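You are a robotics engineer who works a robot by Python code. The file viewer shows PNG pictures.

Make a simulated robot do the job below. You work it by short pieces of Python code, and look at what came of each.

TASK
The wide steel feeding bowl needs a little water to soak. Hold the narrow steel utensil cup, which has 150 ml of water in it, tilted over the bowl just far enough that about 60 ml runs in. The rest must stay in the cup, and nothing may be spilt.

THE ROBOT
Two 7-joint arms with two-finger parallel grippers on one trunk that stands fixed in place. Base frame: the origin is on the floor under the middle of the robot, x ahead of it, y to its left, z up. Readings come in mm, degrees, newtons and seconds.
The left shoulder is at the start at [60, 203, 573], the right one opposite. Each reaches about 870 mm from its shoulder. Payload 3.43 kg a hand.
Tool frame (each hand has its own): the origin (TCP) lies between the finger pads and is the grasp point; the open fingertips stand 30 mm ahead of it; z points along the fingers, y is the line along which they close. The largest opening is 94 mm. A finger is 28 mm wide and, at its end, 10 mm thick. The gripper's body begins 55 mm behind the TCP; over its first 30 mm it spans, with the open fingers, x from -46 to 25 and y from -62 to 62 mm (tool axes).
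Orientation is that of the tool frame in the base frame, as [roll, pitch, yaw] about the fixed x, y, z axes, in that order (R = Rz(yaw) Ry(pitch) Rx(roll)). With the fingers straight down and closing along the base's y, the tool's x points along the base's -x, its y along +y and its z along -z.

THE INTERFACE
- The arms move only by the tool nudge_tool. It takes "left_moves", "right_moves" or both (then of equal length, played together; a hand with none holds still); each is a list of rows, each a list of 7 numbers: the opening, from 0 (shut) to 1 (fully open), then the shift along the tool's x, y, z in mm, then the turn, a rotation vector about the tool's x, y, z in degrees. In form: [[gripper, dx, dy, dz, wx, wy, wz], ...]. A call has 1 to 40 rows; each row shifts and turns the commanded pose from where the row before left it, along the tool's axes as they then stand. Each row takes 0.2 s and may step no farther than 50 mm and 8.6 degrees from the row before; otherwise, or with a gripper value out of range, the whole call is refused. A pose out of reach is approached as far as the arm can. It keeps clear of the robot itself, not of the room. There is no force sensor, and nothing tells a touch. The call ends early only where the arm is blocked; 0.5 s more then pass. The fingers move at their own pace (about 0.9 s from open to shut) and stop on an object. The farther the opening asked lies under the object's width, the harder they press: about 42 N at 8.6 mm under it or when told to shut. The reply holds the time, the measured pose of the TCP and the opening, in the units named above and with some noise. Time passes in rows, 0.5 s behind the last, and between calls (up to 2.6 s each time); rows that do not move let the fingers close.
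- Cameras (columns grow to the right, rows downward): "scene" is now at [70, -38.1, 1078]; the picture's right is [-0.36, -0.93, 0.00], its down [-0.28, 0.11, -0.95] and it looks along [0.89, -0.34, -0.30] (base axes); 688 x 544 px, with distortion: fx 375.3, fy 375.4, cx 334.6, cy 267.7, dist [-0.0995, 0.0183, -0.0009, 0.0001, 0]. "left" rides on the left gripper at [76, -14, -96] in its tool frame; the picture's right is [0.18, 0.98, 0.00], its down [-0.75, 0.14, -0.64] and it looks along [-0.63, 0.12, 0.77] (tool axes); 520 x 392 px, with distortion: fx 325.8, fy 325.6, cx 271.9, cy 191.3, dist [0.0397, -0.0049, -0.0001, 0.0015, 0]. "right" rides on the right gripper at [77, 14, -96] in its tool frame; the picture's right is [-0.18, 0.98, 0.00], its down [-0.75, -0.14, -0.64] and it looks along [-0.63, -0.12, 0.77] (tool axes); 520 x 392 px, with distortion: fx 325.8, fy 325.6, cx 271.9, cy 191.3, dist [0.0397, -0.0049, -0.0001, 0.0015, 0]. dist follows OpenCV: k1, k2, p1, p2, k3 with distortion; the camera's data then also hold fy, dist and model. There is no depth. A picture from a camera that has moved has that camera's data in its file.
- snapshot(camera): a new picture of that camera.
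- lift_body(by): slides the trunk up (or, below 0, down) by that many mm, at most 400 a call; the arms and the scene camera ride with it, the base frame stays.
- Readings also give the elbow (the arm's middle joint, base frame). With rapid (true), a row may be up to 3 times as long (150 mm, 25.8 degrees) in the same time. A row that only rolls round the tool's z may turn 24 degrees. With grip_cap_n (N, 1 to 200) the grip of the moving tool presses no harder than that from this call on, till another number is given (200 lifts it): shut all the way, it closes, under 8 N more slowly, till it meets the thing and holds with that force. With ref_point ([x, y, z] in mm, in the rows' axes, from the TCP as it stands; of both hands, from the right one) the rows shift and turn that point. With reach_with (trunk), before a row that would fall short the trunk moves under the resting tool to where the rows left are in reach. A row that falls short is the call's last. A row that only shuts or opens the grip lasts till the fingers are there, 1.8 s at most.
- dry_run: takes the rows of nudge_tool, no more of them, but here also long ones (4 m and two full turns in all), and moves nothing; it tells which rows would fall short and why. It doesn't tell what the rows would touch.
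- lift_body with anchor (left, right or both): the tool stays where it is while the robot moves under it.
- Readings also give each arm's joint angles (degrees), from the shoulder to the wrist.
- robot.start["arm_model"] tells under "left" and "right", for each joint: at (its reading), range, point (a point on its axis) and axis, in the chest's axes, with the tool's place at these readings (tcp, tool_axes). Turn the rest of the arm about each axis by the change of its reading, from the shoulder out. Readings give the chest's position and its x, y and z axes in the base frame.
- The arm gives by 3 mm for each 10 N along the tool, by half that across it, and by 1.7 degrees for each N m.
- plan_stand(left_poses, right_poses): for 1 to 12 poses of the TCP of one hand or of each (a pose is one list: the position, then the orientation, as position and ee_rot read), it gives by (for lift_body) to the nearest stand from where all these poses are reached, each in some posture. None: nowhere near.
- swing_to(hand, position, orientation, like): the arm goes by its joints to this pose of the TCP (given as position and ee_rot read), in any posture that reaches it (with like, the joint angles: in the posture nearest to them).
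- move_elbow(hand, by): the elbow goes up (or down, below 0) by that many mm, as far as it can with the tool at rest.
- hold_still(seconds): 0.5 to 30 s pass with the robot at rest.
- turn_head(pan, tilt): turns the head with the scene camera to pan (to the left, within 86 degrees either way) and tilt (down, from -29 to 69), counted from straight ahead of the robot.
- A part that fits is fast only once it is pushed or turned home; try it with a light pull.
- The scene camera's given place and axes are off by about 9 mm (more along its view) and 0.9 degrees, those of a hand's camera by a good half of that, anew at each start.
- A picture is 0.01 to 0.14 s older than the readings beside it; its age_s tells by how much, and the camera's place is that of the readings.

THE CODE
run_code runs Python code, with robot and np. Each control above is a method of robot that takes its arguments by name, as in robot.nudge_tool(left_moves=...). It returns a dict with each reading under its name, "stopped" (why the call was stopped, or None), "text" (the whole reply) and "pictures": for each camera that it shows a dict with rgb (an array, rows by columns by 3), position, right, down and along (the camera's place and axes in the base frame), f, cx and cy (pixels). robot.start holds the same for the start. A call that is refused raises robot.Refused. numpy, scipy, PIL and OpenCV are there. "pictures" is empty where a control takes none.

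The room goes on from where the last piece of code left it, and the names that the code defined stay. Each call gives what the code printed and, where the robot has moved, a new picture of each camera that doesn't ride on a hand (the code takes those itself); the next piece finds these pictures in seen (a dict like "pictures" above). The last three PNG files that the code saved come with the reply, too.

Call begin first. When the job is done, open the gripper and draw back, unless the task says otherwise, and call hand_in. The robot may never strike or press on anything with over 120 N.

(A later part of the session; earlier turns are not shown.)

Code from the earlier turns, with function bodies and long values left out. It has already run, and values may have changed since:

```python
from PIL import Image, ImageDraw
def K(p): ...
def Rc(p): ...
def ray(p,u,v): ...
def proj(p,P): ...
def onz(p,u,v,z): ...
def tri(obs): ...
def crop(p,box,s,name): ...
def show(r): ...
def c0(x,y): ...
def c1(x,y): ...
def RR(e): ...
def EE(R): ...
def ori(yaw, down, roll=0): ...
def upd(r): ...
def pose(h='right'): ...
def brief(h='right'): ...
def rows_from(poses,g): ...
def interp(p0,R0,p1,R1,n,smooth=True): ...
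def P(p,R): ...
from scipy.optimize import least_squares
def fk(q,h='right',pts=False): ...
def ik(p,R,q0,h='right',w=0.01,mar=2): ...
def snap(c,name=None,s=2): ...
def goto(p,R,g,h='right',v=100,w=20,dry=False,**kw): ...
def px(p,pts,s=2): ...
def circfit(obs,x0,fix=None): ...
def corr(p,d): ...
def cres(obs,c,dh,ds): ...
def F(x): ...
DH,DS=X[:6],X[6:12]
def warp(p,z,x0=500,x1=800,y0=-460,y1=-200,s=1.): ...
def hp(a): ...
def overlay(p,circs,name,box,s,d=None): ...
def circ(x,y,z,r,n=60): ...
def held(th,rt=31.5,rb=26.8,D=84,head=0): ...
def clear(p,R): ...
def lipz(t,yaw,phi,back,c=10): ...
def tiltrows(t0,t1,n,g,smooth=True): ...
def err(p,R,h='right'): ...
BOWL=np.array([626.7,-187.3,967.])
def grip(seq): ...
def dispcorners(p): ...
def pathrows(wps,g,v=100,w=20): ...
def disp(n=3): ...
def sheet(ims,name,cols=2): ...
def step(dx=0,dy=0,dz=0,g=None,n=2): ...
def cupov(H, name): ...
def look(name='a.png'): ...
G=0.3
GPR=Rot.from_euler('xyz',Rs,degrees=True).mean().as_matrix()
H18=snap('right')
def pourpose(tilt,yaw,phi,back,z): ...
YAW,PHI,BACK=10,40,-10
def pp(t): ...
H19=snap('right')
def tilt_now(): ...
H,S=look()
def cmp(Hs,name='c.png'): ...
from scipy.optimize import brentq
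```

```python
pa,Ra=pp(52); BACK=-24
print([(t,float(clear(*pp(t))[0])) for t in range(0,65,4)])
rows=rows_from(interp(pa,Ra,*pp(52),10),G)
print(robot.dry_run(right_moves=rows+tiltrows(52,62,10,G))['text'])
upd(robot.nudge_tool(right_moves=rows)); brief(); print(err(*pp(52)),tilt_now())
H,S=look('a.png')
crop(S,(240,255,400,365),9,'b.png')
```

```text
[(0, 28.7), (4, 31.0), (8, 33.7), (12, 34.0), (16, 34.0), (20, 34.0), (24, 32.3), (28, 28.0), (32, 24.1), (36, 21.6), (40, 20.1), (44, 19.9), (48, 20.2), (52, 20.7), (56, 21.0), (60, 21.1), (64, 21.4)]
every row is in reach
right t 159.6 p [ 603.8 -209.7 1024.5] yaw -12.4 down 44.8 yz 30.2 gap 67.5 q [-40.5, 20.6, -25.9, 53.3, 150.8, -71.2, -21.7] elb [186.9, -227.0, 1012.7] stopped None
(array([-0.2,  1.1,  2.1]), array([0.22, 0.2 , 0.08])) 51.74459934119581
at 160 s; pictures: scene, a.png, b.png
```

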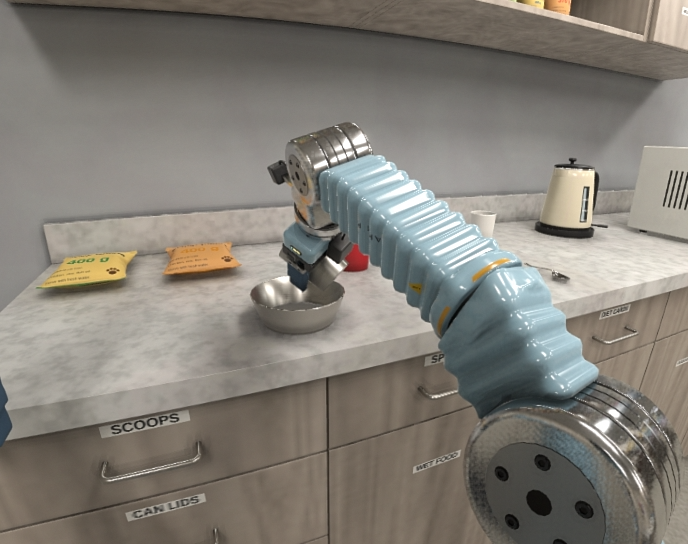

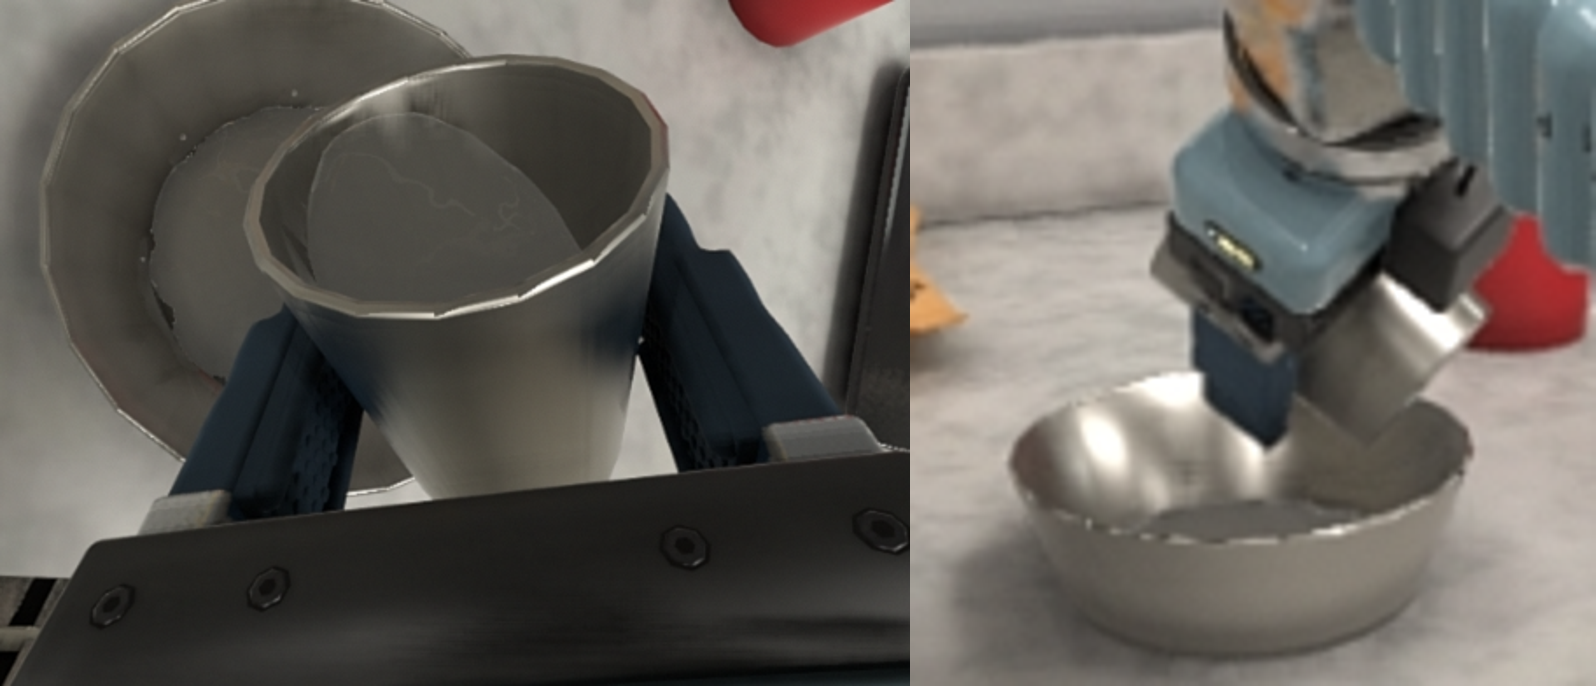

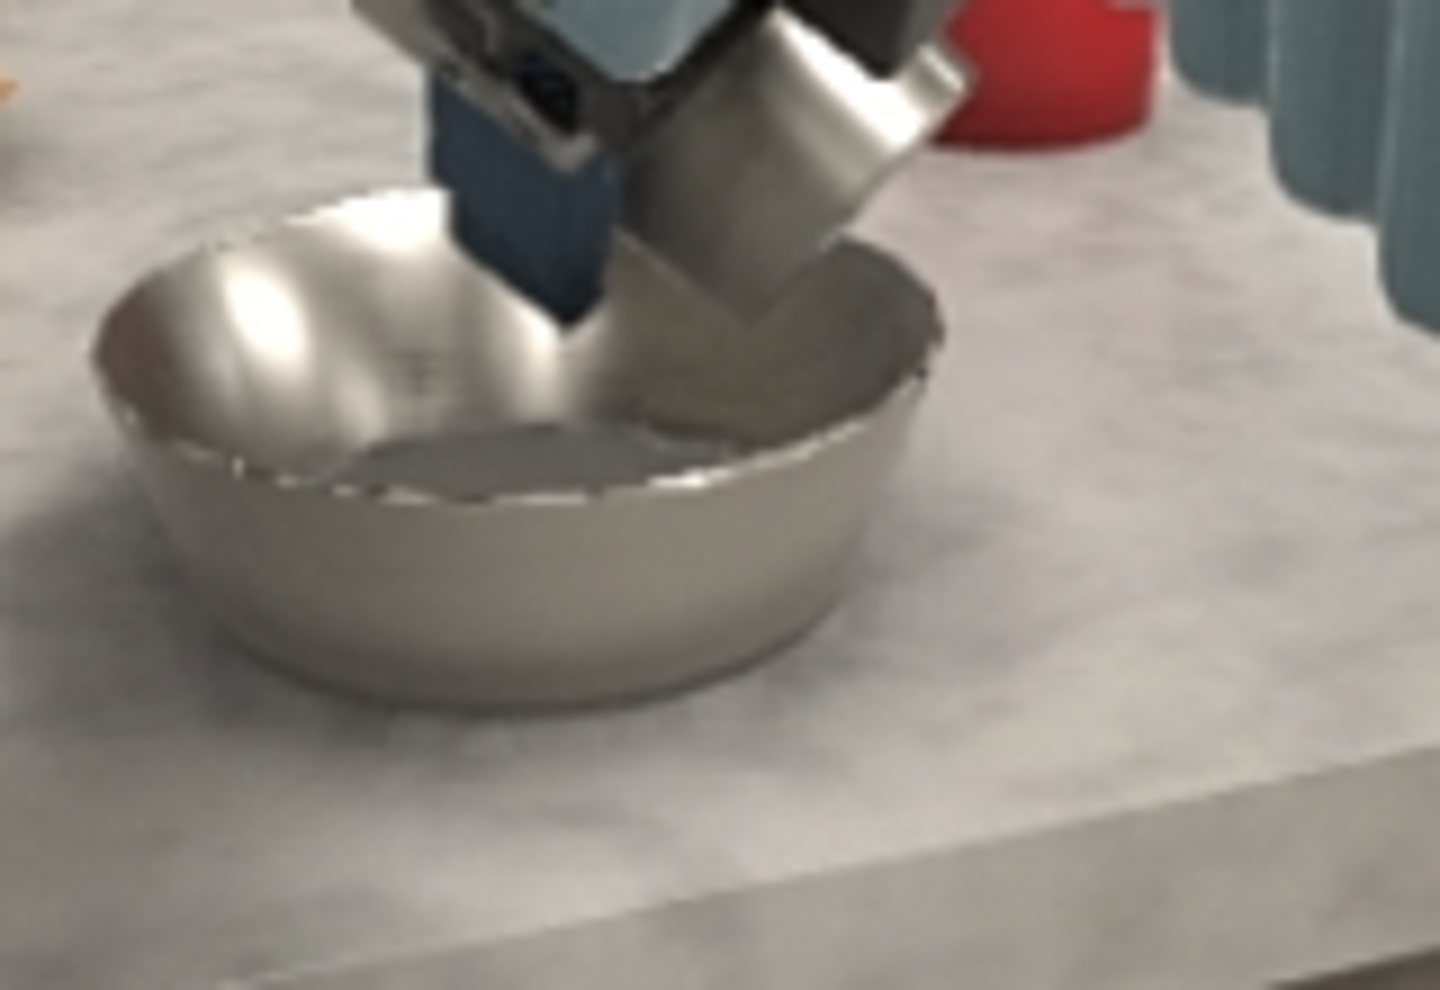

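```python
upd(robot.nudge_tool(right_moves=tiltrows(52,58,14,G))); print(err(*pp(58)),tilt_now())
Ha,_=look('a.png')
upd(robot.hold_still(seconds=5)); print(tilt_now())
Hb,_=look('b.png')
cmp([H19,Hb])
```

```text
(array([0.2, 1.5, 1.2]), array([ 0.03, -0.05, -0.28])) 57.729767518634354
57.729767518634354
at 172 s; pictures: scene, a.png, b.png, c.png
```

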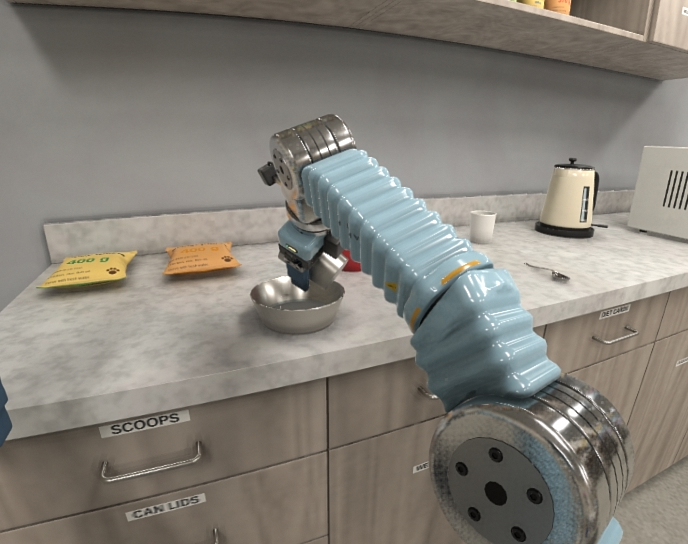

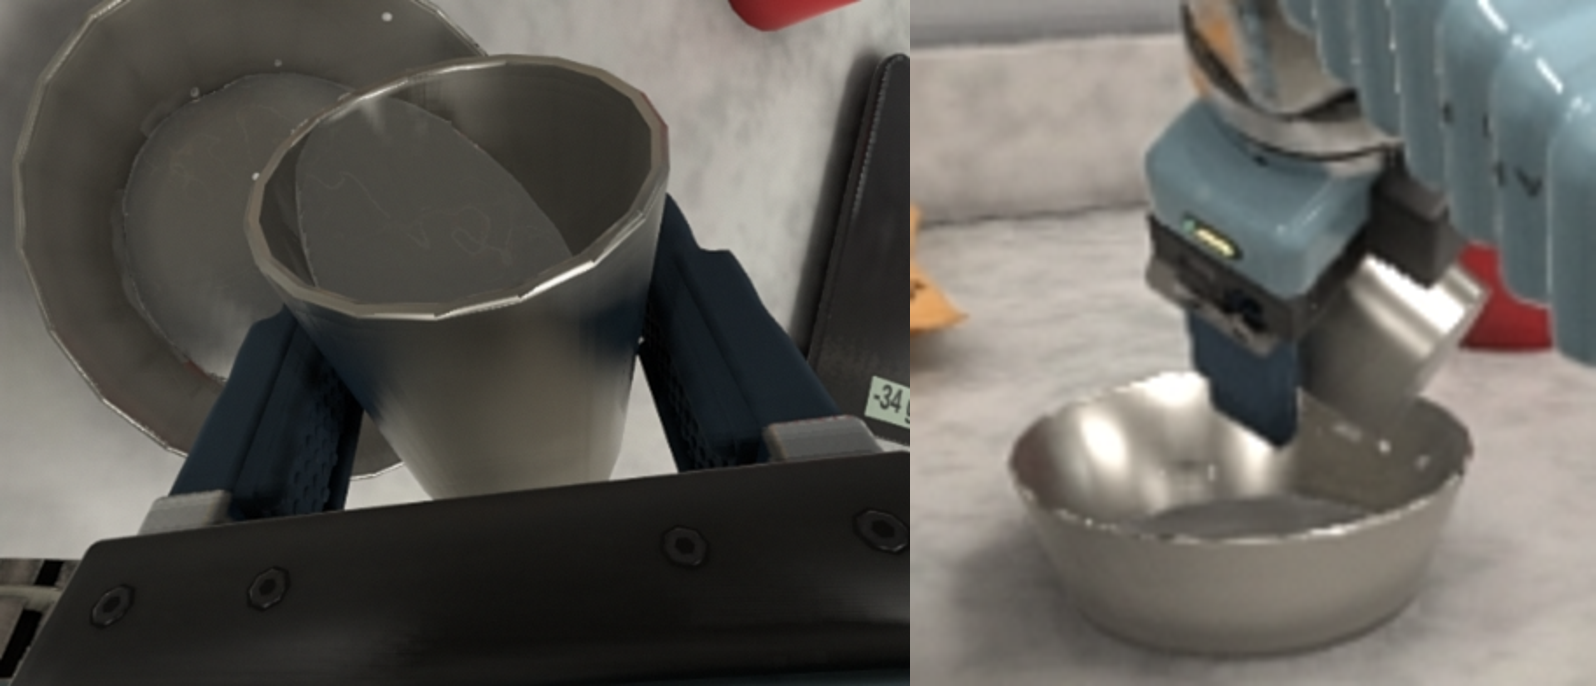

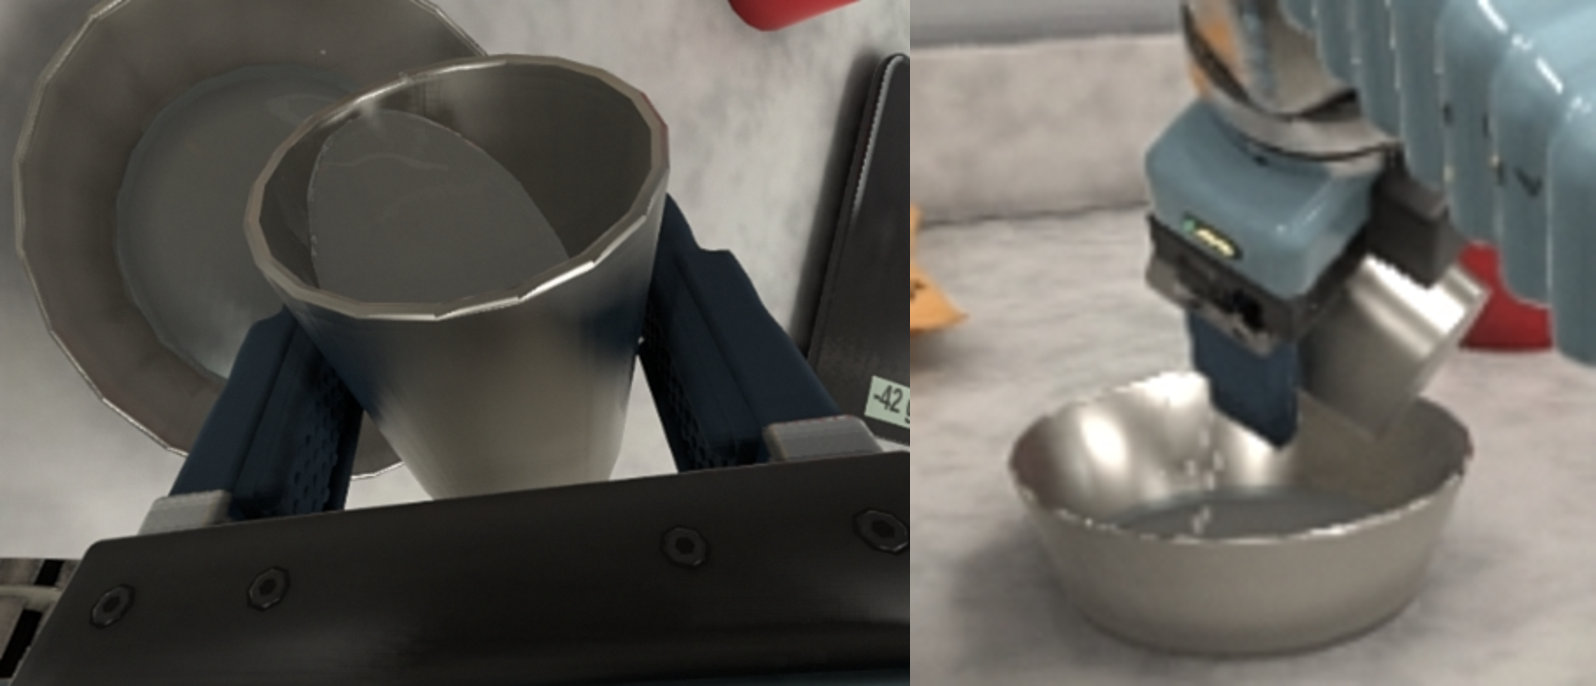

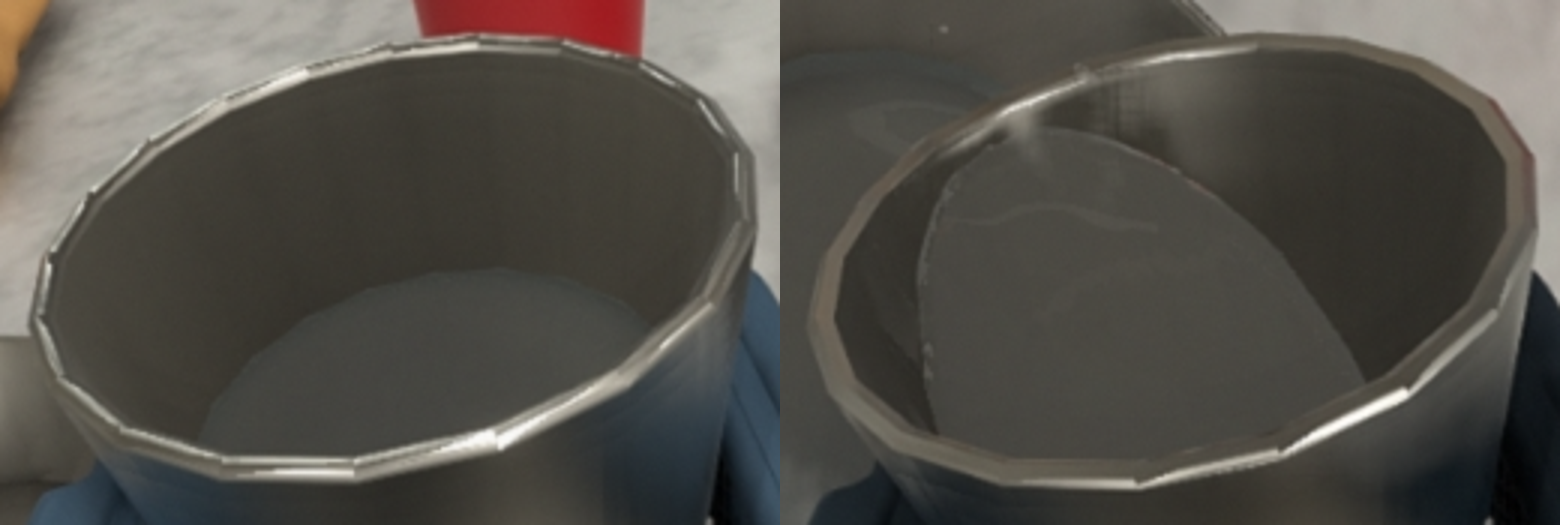

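```python
upd(robot.hold_still(seconds=3))
Ha,_=look('a.png')
upd(robot.nudge_tool(right_moves=tiltrows(58,35,16,G)))
upd(robot.hold_still(seconds=3))
upd(robot.nudge_tool(right_moves=tiltrows(35,0,24,G))); brief(); print(err(*pp(0)),tilt_now())
upd(robot.hold_still(seconds=3))
H20,_=look('b.png'); cmp([H19,H20])
```

```text
right t 187.3 p [ 617.7 -195.2 1032. ] yaw 9.8 down 10.1 yz 0.1 gap 67.5 q [-38.1, 3.0, -22.8, 89.8, 138.6, -13.7, 23.4] elb [110.2, -298.7, 1017.4] stopped None
(array([ 0.5, -0.1,  0.6]), array([-0.14,  0.08, -0.19])) 0.24791521845285736
at 190 s; pictures: scene, a.png, b.png, c.png
```

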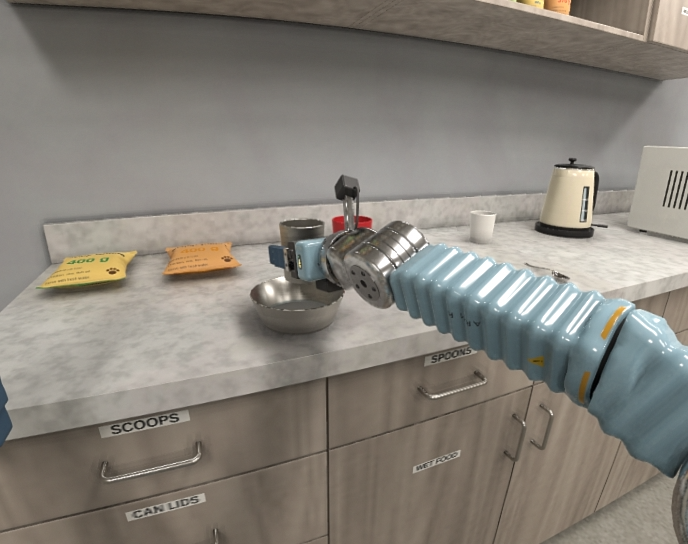

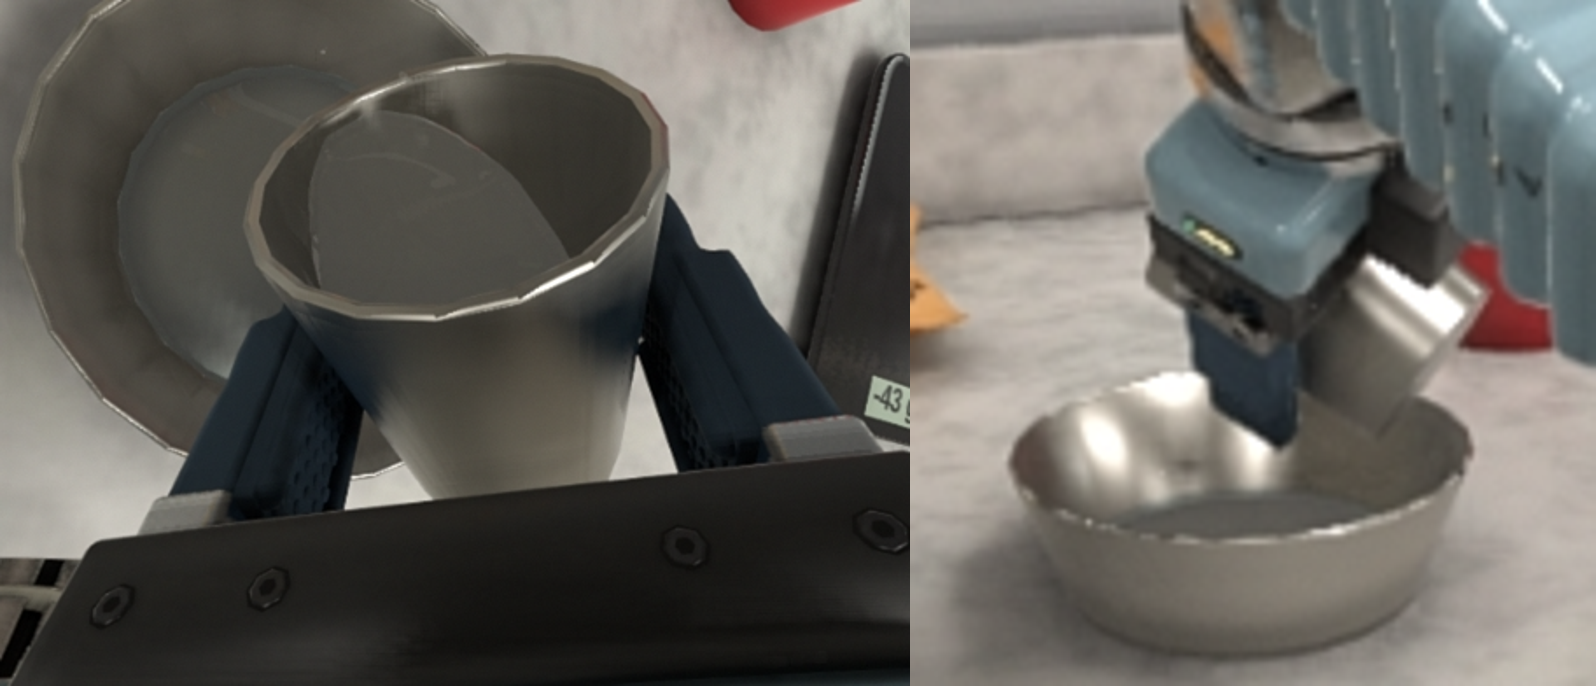

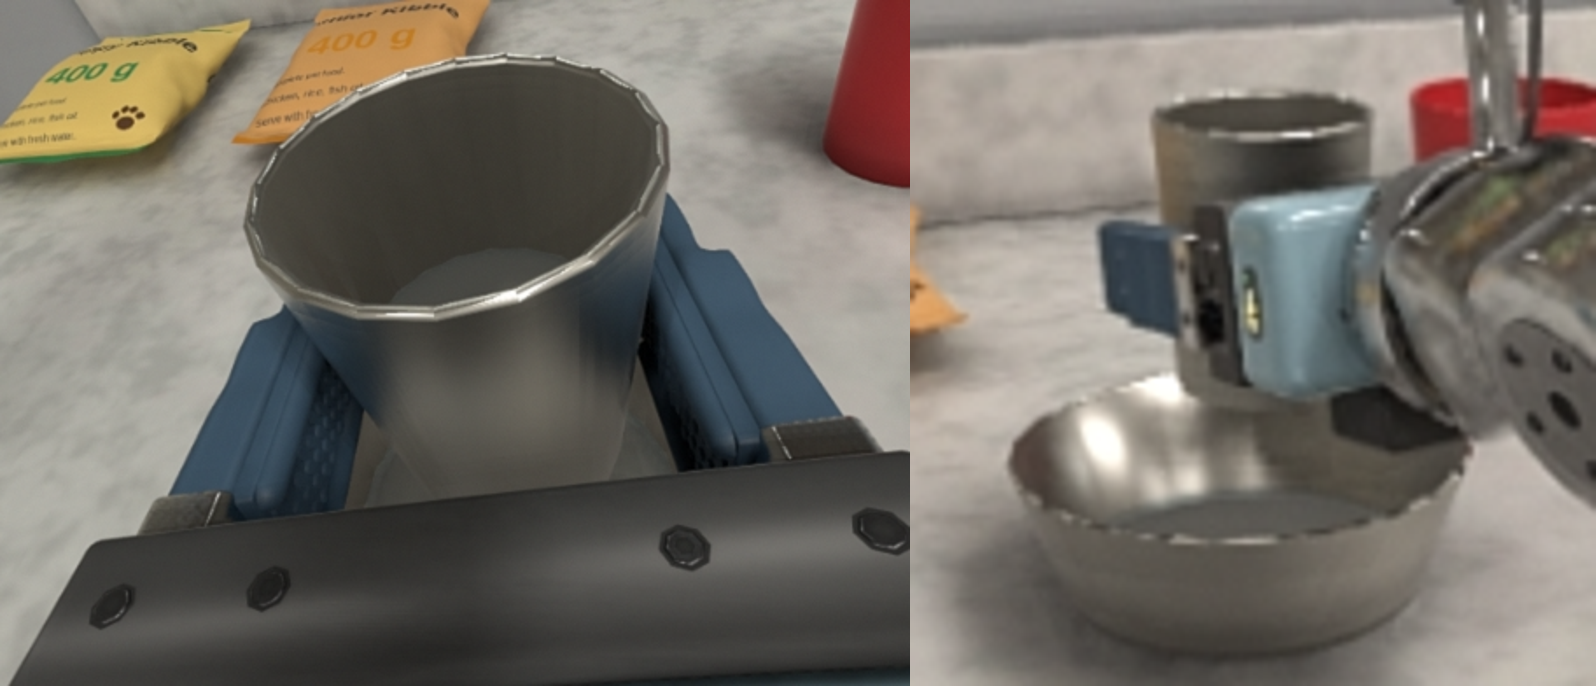

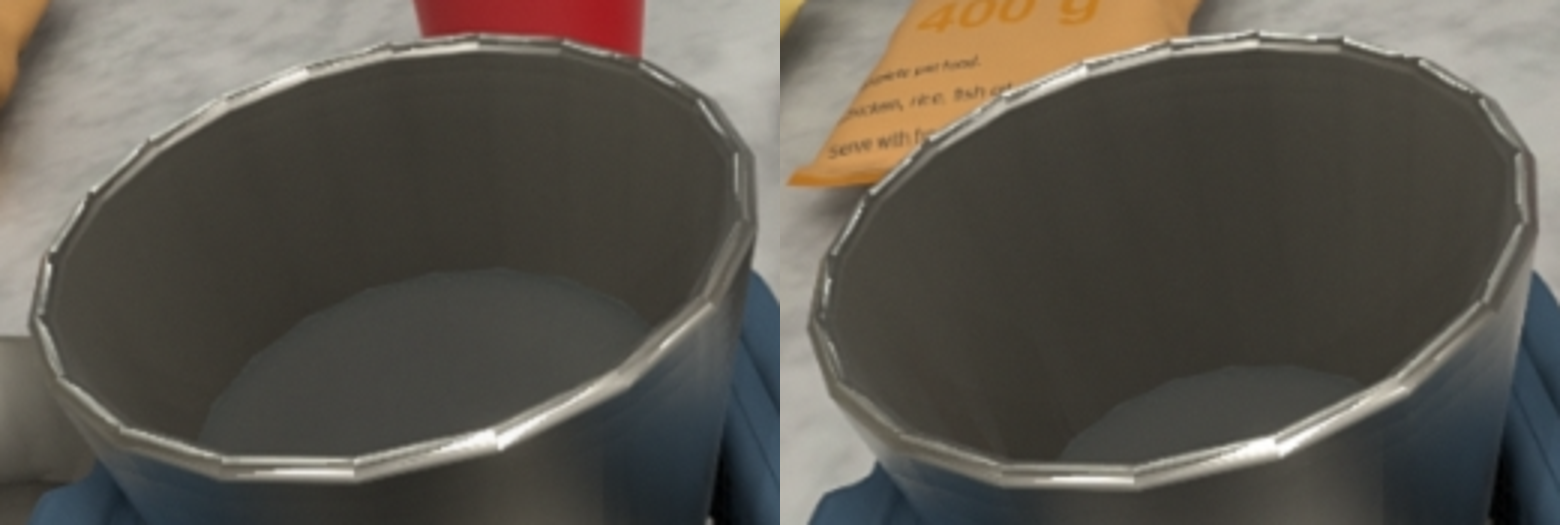

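```python
def cp(pts): return [(130+x/3-.5,20+y/3-.5) for x,y in pts]
Hc=corr(H18,DH)
rimp=cp([(30,325),(38,257),(90,192),(145,140),(225,98),(305,66),(385,45),(470,35),(560,38),(640,55),(705,95),(755,155),(755,225),(715,310),(630,390),(500,450),(355,482),(222,478),(118,445),(55,390)])
for RO in (33.4,34.5):
    s=least_squares(lambda x:[np.hypot(*(onz(Hc,u,v,x[2])[:2]-x[:2]))-RO for u,v in rimp],[550,-341,1004]); c=s.x; print(c.round(1),np.std(s.fun).round(2))
    def level(pts,c=c,RO=RO):
        rr=lambda z:RO-2-0.05*(c[2]-z)
        s=least_squares(lambda z:[np.hypot(*(onz(Hc,u,v,z[0])[:2]-c[:2]))-rr(z[0]) for u,v in cp(pts)],[970]); return c[2]-s.x[0],rr(s.x[0])
    f0,r0=level([(205,430),(250,362),(330,305),(420,275),(500,268),(570,278),(630,303)])
    f1,r1=level([(282,452),(345,398),(420,373),(490,366),(575,378)])
    print(f0,f1,'poured',np.pi*((r0+r1)/2)**2*(f1-f0)/1000*.984)
print(robot.dry_run(right_moves=pathrows([((560,-341,1030),ori(0,10)),((695,-530,1005),ori(0,10)),((695,-530,980),ori(0,10))],G,v=150))['text'])
```

```text
[ 548.7 -341.9 1006.5] 0.26
29.08425452861775 45.11573014116789 poured 43.25999548024175
[ 551.3 -341.6 1004.9] 0.27
30.096545978745326 46.6621057646488 poured 47.89116592566652
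every row is in reach
at 190 s; pictures: scene
```

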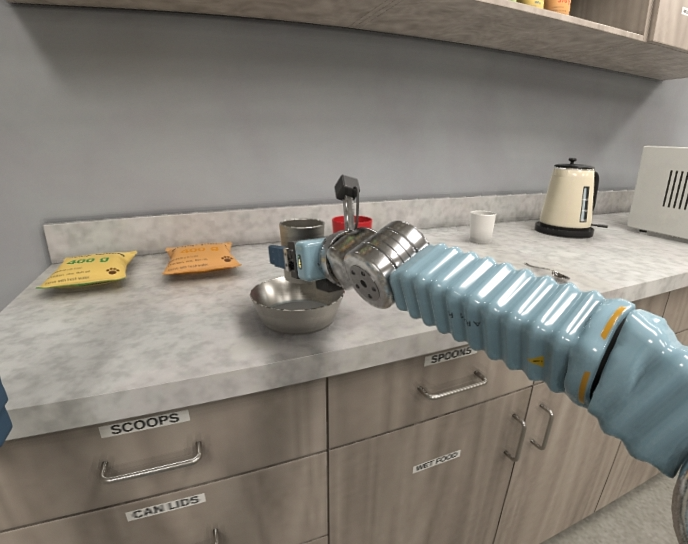

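```python
pa,Ra=pp(0); BACK=-29
def pp(t):
    z=np.interp(t,[0,20,25,30,35,40,45,50,55,60,64],[1075,1060,1054,1043,1033,1025,1020,1016,1012,1008,1005])
    return pourpose(t,YAW,PHI,BACK,z)
print([(t,float(clear(*pp(t))[0])) for t in range(0,65,4)])
rows=rows_from(interp(pa,Ra,*pp(0),3),G)
txt=robot.dry_run(right_moves=rows+tiltrows(0,63,30,G))['text']; print(txt)
if 'every row' in txt:
    upd(robot.nudge_tool(right_moves=rows+tiltrows(0,54,37,G))); brief(); print(err(*pp(54)),tilt_now())
    H,S=look('a.png'); overlay(H,[circ(*BOWL,73.6,90)],'b.png',(0,0,520,392),2)
```

```text
[(0, 28.7), (4, 30.5), (8, 33.0), (12, 35.9), (16, 36.5), (20, 36.3), (24, 34.6), (28, 30.5), (32, 26.1), (36, 22.6), (40, 20.1), (44, 19.5), (48, 19.3), (52, 19.3), (56, 19.5), (60, 19.7), (64, 20.2)]
every row is in reach
right t 198.6 p [ 607.9 -205.6 1017.6] yaw -14.3 down 45.3 yz 31.4 gap 67.5 q [-35.3, 21.1, -16.7, 53.1, 145.1, -72.8, -19.9] elb [192.3, -230.2, 1008.5] stopped None
(array([0.6, 1.3, 1.2]), array([ 0.01, -0.11,  0.14])) 53.704820544390046
at 199 s; pictures: scene, a.png, b.png
```

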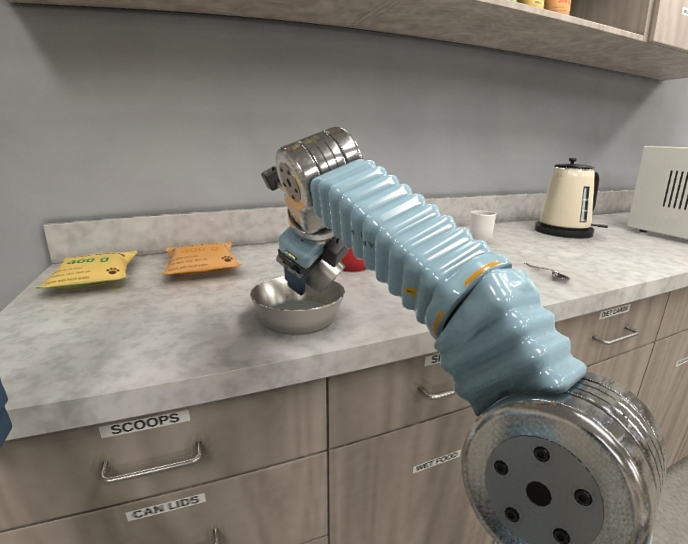

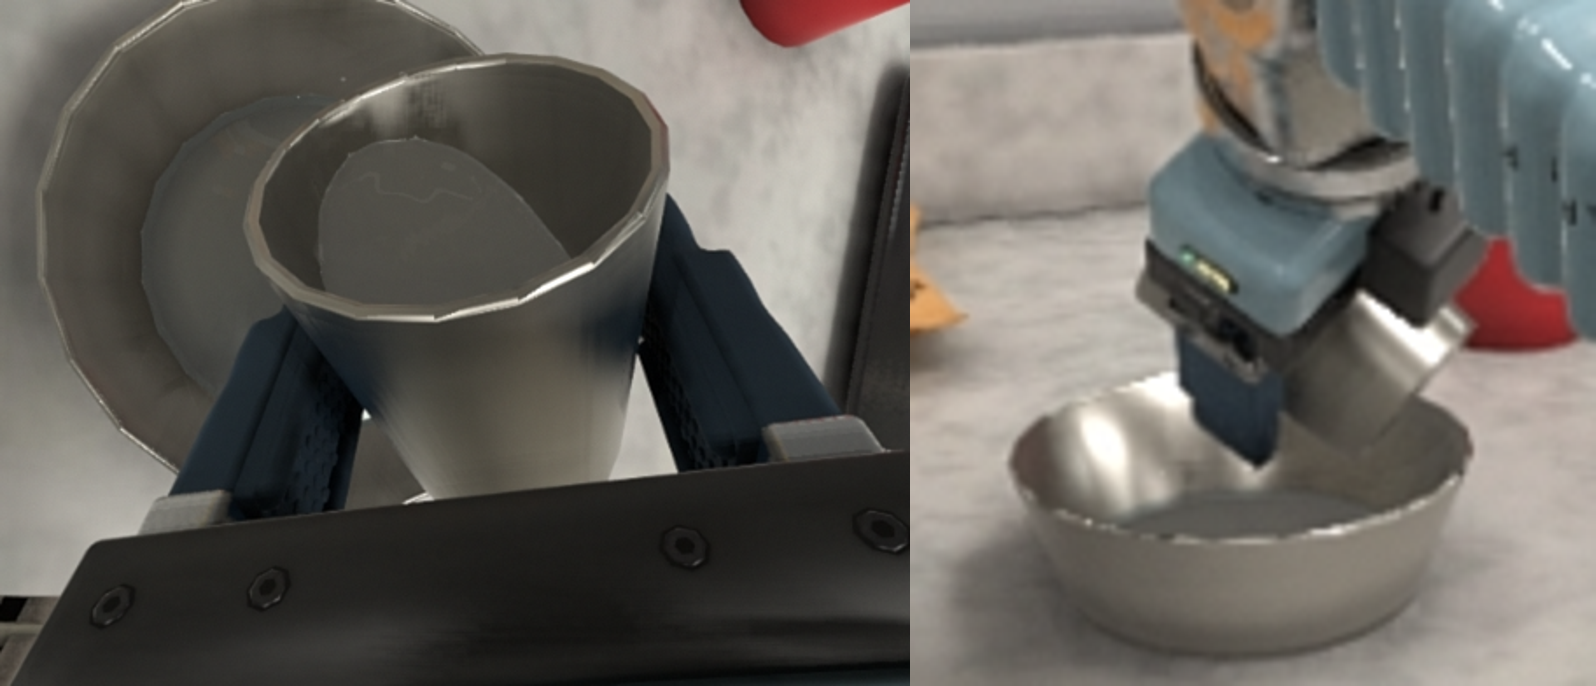

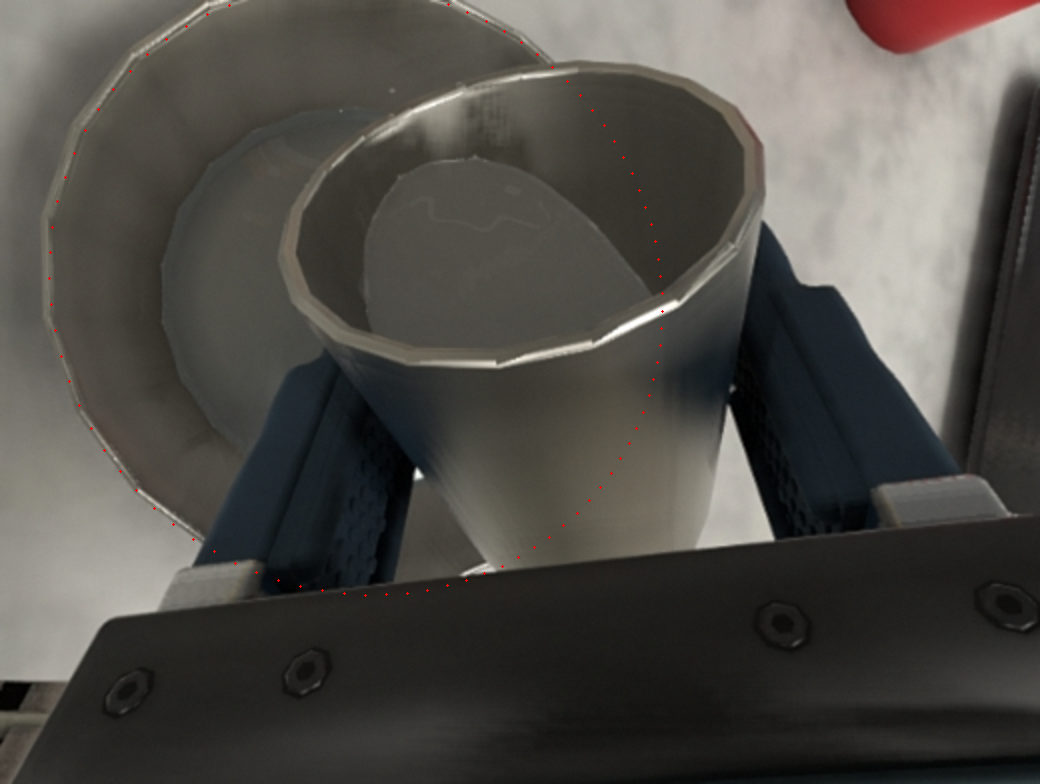

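```python
upd(robot.nudge_tool(right_moves=tiltrows(54,61.2,16,G))); brief(); print(err(*pp(61.2)),tilt_now())
Ha,_=look('a.png')
upd(robot.hold_still(seconds=7)); print(tilt_now())
Hb,_=look('b.png'); cmp([H19,Hb])
```

```text
right t 202.4 p [ 608.5 -203.9 1019. ] yaw -21.5 down 48.0 yz 34.1 gap 67.5 q [-34.9, 26.4, -16.7, 44.2, 143.8, -81.1, -25.2] elb [215.5, -210.3, 1001.9] stopped None
(array([0.6, 2.3, 1.3]), array([ 0.36, -0.25, -0.4 ])) 60.5429602205533
60.5429602205533
at 210 s; pictures: scene, a.png, b.png, c.png
```

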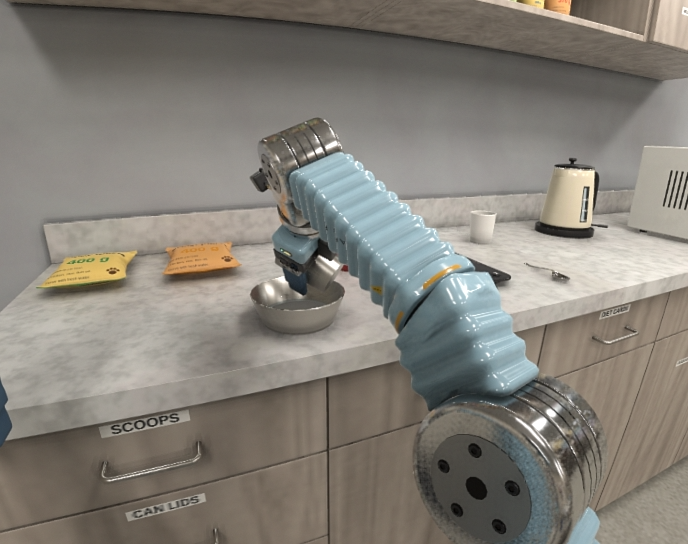

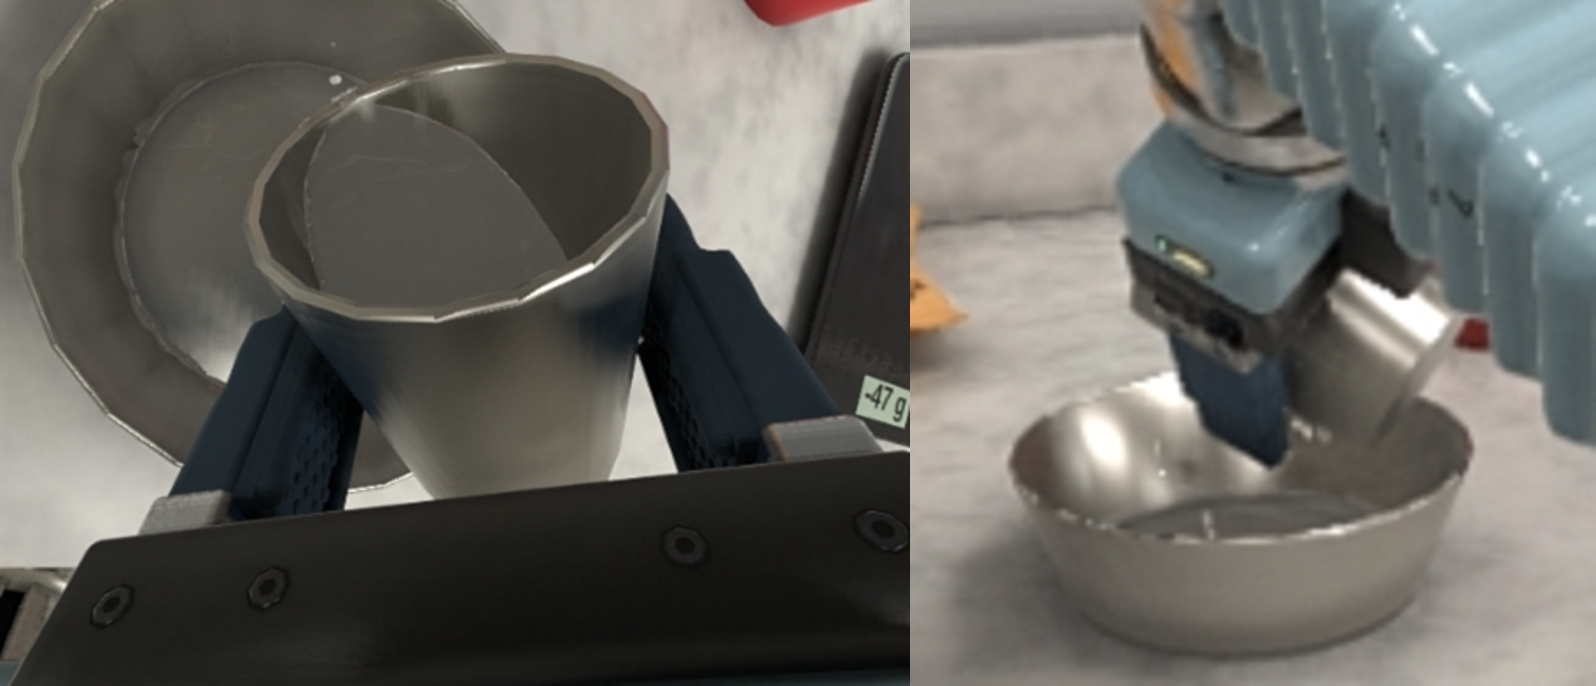

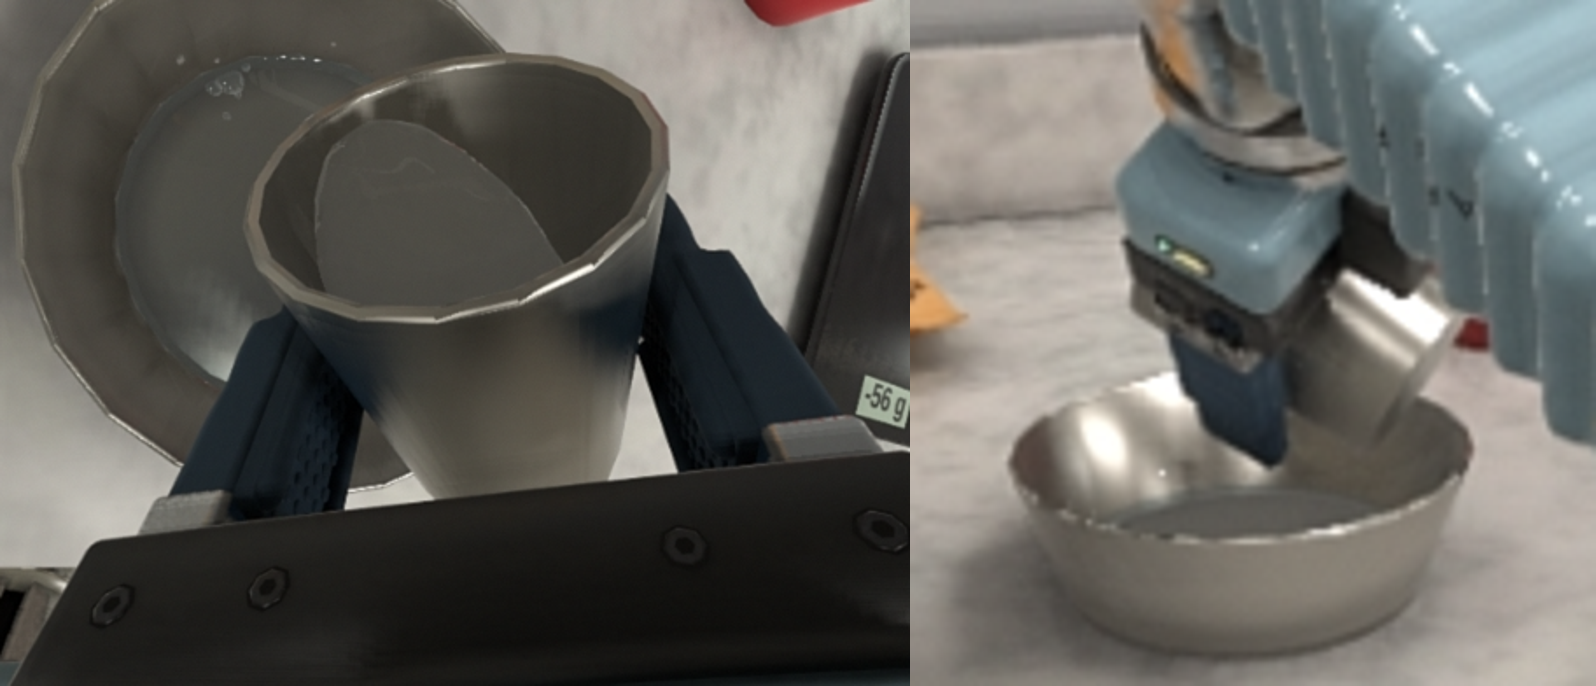

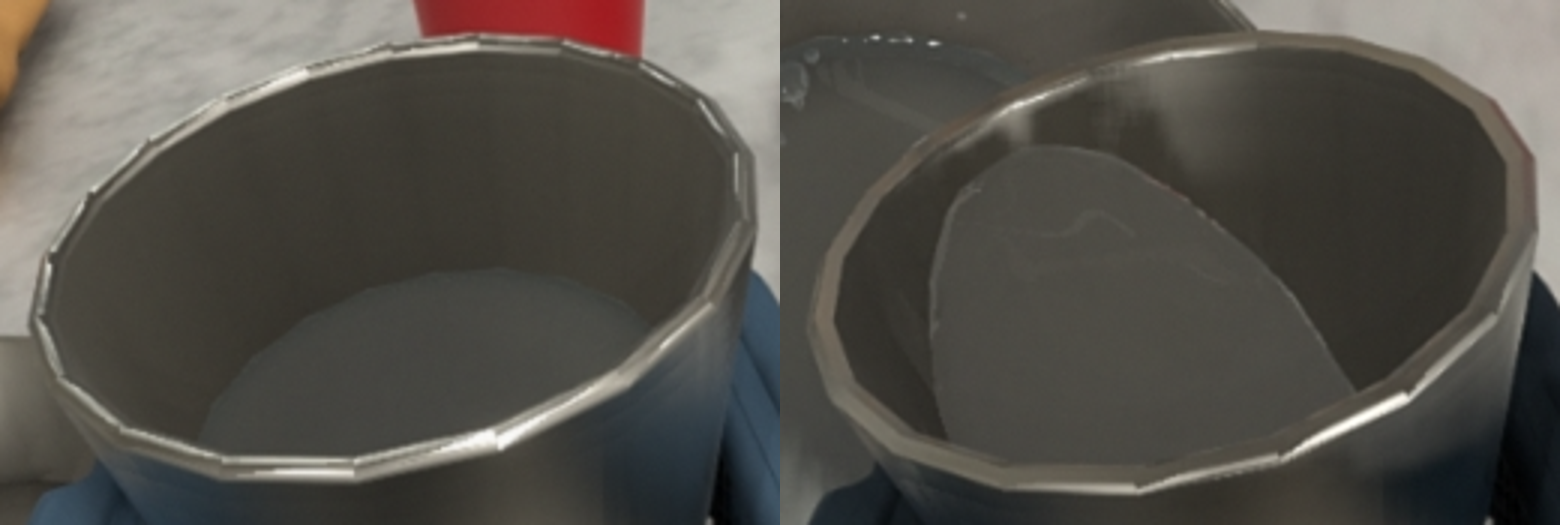

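```python
upd(robot.nudge_tool(right_moves=tiltrows(61.2,62.0,5,G))); print(err(*pp(62)),tilt_now())
upd(robot.hold_still(seconds=6)); print(tilt_now())
Hb,_=look('a.png')
upd(robot.nudge_tool(right_moves=tiltrows(62,35,18,G)))
upd(robot.hold_still(seconds=3))
upd(robot.nudge_tool(right_moves=tiltrows(35,0,24,G))); brief(); print(err(*pp(0)),tilt_now())
upd(robot.hold_still(seconds=3))
H21,_=look('b.png'); cmp([H19,H21])
```

```text
(array([0.3, 2.4, 0.8]), array([ 0.16,  0.25, -0.37])) 61.82393636891077
61.82393636891077
right t 229.7 p [ 621.1 -190.9 1032.3] yaw 9.8 down 10.2 yz 0.0 gap 67.4 q [-37.1, 3.8, -21.7, 89.2, 138.5, -13.9, 23.9] elb [113.7, -299.2, 1021.4] stopped None
(array([0.7, 0.4, 0.9]), array([-0.07,  0.19, -0.2 ])) 0.3736625398709577
at 233 s; pictures: scene, a.png, b.png, c.png
```

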